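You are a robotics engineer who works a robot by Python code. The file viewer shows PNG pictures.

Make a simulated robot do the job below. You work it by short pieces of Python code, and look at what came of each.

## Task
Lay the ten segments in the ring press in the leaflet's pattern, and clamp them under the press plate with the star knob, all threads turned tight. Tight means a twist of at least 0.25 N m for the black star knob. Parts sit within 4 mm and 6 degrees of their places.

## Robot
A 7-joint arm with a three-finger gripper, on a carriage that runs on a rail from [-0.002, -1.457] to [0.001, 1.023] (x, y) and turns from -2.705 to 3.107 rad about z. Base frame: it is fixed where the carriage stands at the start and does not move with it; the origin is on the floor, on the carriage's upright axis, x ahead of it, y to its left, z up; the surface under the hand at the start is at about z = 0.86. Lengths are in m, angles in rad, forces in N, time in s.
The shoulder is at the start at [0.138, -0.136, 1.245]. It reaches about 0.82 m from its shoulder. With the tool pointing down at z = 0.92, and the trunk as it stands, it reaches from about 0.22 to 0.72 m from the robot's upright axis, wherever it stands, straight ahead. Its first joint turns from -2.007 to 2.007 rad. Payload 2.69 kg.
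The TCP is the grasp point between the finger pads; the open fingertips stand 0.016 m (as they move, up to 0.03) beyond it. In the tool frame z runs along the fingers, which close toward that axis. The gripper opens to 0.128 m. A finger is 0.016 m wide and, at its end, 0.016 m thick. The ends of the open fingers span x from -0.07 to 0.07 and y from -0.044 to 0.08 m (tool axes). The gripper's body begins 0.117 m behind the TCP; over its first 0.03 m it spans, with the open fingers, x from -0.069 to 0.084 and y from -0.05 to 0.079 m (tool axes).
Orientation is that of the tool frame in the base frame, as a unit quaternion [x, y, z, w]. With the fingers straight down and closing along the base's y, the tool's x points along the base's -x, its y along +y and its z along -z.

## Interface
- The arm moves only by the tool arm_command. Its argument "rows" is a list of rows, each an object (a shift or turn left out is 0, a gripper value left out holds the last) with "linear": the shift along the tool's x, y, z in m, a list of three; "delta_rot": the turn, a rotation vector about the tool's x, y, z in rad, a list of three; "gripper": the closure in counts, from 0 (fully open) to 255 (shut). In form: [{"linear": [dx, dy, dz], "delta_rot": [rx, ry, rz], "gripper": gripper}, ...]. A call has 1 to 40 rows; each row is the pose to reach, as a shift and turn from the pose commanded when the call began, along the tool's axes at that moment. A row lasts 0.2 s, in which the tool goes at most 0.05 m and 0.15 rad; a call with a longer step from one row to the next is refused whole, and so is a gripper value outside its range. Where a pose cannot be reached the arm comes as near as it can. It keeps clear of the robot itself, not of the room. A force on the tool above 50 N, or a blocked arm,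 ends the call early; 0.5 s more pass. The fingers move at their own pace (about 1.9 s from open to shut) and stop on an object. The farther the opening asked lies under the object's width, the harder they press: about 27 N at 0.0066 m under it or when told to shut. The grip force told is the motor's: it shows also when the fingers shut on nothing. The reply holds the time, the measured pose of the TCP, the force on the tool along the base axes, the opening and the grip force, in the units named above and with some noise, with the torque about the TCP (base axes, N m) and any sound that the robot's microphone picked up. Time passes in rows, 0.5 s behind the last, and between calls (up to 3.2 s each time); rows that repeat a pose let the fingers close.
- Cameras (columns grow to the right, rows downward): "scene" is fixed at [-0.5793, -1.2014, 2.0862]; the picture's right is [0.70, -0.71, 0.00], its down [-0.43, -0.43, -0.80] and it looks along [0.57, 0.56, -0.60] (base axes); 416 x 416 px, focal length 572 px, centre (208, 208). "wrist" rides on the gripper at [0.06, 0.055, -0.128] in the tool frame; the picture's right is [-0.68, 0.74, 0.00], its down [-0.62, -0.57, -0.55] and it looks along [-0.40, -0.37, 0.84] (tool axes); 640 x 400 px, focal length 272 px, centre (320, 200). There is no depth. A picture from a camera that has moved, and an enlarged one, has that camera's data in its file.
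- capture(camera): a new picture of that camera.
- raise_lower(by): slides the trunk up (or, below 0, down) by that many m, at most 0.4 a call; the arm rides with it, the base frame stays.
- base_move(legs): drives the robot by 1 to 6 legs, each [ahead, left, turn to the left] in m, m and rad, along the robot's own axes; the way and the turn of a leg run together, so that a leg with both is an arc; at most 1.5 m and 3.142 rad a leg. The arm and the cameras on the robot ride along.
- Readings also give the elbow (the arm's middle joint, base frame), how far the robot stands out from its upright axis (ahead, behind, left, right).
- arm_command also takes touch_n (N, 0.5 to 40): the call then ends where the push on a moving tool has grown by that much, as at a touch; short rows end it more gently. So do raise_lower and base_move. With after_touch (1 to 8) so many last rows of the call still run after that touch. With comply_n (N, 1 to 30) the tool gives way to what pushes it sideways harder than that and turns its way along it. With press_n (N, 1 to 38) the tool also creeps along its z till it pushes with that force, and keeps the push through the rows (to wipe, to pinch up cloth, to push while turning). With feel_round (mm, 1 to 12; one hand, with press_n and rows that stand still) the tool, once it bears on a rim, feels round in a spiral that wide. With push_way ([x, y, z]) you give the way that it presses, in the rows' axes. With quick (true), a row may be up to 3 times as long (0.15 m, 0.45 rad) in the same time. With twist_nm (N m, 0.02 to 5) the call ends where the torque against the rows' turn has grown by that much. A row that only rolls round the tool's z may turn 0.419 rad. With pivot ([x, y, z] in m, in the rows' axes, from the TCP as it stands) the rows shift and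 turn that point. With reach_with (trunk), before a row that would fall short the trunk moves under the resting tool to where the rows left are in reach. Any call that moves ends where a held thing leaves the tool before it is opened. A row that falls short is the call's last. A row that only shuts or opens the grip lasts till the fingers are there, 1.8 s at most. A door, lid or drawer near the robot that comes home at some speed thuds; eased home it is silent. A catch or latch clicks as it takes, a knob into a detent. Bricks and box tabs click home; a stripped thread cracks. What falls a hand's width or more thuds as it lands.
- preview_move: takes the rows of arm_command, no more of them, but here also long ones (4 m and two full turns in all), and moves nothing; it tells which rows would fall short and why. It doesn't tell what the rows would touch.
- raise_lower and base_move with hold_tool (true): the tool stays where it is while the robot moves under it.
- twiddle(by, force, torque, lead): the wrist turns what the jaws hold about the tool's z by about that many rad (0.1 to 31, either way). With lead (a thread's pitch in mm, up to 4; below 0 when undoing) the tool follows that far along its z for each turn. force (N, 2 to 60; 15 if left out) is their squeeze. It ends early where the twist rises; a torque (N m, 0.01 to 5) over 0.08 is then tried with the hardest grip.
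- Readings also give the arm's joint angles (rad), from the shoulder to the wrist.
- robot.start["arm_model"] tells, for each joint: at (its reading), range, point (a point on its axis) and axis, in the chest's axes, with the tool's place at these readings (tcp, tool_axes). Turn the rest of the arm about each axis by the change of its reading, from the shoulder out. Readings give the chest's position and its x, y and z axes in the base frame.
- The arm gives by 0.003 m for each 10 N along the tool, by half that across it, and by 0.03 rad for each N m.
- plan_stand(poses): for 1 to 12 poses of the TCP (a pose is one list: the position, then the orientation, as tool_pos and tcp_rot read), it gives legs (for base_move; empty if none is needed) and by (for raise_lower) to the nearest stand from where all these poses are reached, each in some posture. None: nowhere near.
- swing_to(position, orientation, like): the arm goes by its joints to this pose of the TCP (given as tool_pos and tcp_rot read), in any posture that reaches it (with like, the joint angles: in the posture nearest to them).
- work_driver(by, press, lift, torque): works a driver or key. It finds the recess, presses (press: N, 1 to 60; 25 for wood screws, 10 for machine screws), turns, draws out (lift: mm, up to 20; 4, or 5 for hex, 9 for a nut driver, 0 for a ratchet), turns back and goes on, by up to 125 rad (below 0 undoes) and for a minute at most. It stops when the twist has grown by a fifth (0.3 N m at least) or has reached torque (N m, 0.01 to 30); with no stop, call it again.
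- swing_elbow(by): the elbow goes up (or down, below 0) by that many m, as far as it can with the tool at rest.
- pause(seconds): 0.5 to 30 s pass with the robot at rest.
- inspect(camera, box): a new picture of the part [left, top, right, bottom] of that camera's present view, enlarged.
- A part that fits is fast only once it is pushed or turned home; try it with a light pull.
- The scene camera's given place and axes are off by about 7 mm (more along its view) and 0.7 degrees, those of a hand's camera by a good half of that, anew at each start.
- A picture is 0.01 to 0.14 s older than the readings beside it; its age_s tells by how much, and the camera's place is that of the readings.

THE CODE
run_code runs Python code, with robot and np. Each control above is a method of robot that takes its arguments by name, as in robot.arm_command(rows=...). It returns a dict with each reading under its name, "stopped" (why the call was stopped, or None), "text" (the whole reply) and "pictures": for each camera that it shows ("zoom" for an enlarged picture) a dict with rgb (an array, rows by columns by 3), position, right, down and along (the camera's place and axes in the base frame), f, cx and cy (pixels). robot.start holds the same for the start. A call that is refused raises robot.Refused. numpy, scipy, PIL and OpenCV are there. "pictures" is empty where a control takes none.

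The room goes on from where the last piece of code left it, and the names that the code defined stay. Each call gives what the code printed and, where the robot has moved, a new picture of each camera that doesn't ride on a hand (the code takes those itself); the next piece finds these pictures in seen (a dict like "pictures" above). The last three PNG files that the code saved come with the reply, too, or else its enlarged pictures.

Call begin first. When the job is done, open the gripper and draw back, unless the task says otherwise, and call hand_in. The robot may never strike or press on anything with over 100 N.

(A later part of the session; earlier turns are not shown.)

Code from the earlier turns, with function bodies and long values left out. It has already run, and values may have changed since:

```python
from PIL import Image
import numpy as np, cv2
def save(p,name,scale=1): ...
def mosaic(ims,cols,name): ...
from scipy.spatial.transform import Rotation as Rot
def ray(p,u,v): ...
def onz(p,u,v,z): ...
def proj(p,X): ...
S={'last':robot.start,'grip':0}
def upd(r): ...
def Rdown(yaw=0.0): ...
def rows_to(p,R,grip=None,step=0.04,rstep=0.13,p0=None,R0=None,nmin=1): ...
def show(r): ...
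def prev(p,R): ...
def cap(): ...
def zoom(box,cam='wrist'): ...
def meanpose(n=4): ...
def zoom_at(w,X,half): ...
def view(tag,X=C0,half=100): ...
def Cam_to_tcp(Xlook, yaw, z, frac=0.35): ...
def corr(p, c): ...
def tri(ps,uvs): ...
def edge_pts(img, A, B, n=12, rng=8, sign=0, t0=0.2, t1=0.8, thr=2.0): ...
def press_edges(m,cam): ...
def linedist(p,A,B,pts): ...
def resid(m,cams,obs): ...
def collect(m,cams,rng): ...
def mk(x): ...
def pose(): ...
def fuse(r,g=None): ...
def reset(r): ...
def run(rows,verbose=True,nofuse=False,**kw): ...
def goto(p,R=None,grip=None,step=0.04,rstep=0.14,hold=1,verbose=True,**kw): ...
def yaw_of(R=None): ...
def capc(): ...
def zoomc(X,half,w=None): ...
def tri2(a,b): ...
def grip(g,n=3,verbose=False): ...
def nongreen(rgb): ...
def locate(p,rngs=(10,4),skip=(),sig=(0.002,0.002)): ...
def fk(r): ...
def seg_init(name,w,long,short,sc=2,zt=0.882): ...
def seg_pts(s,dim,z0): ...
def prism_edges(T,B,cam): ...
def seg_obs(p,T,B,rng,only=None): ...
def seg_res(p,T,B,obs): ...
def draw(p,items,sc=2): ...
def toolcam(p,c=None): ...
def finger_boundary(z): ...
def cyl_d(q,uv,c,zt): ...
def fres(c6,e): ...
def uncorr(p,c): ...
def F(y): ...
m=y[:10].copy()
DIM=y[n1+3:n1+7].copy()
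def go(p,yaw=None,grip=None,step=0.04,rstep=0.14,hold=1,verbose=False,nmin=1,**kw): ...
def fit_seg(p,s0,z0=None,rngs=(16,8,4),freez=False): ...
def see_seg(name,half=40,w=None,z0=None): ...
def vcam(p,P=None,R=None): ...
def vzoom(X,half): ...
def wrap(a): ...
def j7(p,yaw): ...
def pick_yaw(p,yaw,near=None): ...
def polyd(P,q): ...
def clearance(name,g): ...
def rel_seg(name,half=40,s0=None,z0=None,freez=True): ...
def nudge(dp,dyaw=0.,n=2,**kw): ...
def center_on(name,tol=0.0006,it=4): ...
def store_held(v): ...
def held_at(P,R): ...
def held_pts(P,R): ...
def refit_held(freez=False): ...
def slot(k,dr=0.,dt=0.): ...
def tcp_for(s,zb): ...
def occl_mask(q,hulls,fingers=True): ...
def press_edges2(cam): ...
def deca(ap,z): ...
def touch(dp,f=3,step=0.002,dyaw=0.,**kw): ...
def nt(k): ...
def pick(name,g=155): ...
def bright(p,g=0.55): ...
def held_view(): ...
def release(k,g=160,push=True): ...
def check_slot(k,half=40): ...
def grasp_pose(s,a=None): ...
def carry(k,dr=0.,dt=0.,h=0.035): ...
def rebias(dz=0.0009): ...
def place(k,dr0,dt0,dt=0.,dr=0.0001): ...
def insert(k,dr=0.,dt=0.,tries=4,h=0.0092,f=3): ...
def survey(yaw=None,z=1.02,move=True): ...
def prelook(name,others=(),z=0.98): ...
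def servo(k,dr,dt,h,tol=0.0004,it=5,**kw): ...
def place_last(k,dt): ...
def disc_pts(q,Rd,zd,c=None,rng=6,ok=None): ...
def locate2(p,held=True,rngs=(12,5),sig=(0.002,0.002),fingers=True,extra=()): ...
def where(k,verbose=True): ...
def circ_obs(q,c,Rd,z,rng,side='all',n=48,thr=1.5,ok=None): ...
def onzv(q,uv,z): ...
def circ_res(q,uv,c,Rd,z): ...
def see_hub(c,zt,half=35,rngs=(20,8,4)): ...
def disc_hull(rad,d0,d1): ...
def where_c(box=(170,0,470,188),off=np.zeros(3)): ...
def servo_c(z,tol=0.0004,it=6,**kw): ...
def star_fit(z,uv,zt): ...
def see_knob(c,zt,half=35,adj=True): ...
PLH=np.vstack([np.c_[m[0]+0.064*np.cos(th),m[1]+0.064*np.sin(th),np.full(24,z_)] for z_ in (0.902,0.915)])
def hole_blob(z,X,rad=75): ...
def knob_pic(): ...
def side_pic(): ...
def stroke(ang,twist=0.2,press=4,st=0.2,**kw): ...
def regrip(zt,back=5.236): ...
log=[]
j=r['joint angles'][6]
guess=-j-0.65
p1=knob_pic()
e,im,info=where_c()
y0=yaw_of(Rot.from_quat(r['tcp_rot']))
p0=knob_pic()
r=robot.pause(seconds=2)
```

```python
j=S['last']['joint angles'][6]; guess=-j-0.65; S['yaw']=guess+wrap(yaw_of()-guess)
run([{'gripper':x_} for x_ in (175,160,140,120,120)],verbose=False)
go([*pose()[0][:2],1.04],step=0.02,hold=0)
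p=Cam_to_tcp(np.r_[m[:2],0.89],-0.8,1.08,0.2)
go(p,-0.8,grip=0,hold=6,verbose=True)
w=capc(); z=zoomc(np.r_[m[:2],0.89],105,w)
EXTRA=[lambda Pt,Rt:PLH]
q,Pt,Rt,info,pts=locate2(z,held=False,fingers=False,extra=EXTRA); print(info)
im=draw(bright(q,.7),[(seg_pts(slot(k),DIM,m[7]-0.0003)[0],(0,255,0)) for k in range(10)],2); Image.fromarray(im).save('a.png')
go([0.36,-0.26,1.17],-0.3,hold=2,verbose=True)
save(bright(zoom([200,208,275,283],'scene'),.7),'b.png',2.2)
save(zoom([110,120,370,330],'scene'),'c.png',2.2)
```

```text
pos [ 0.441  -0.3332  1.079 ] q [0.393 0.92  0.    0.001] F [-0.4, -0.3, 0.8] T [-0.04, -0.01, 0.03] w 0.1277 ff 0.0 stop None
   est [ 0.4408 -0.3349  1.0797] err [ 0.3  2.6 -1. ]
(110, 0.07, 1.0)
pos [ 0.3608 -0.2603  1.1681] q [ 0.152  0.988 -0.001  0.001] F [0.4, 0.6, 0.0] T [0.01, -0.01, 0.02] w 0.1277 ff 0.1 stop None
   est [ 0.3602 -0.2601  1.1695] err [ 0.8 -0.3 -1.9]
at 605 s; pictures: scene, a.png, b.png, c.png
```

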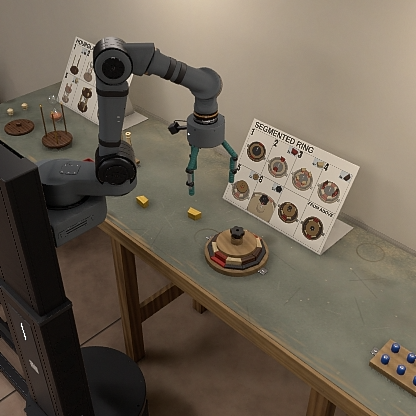

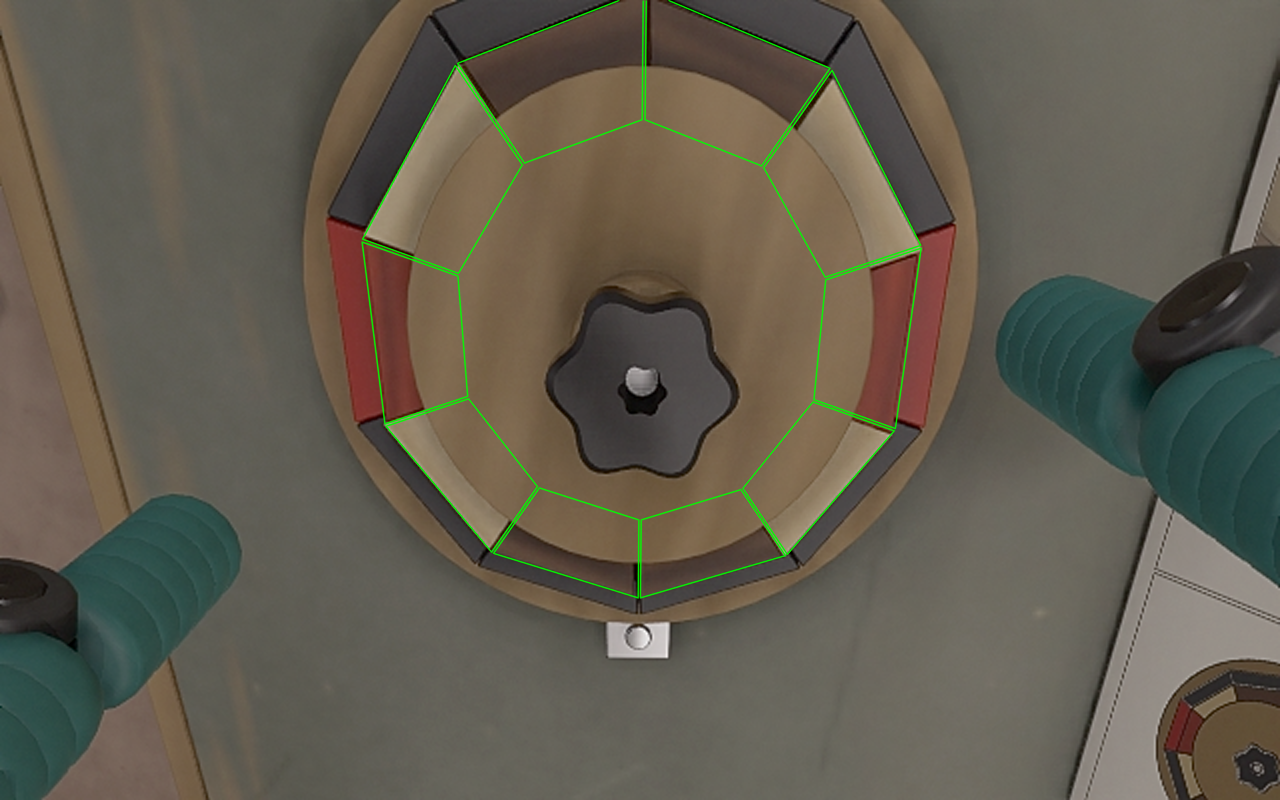

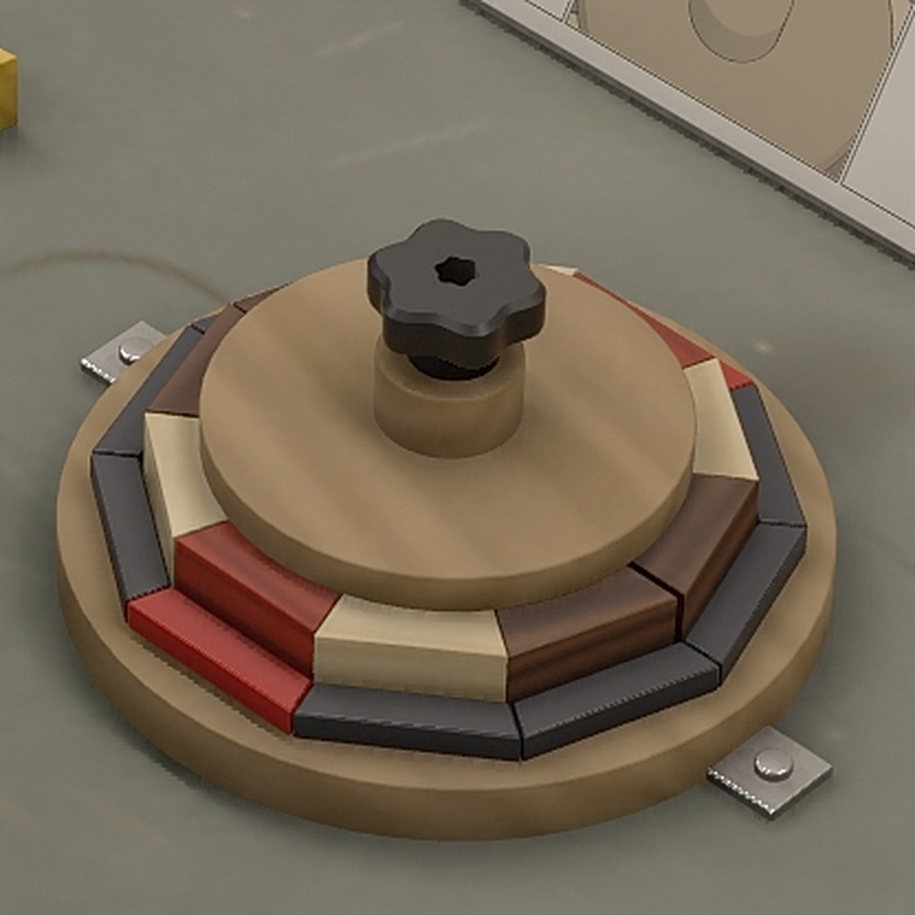

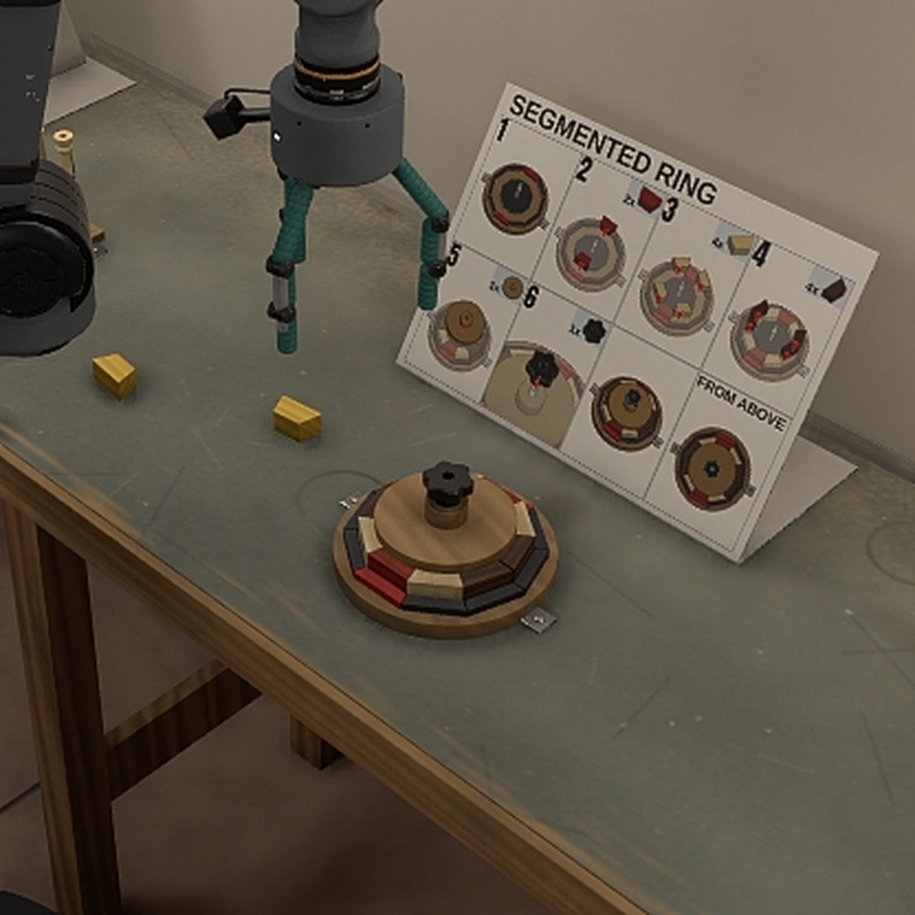

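Request:
hand_in()

```text
Handed in.
```

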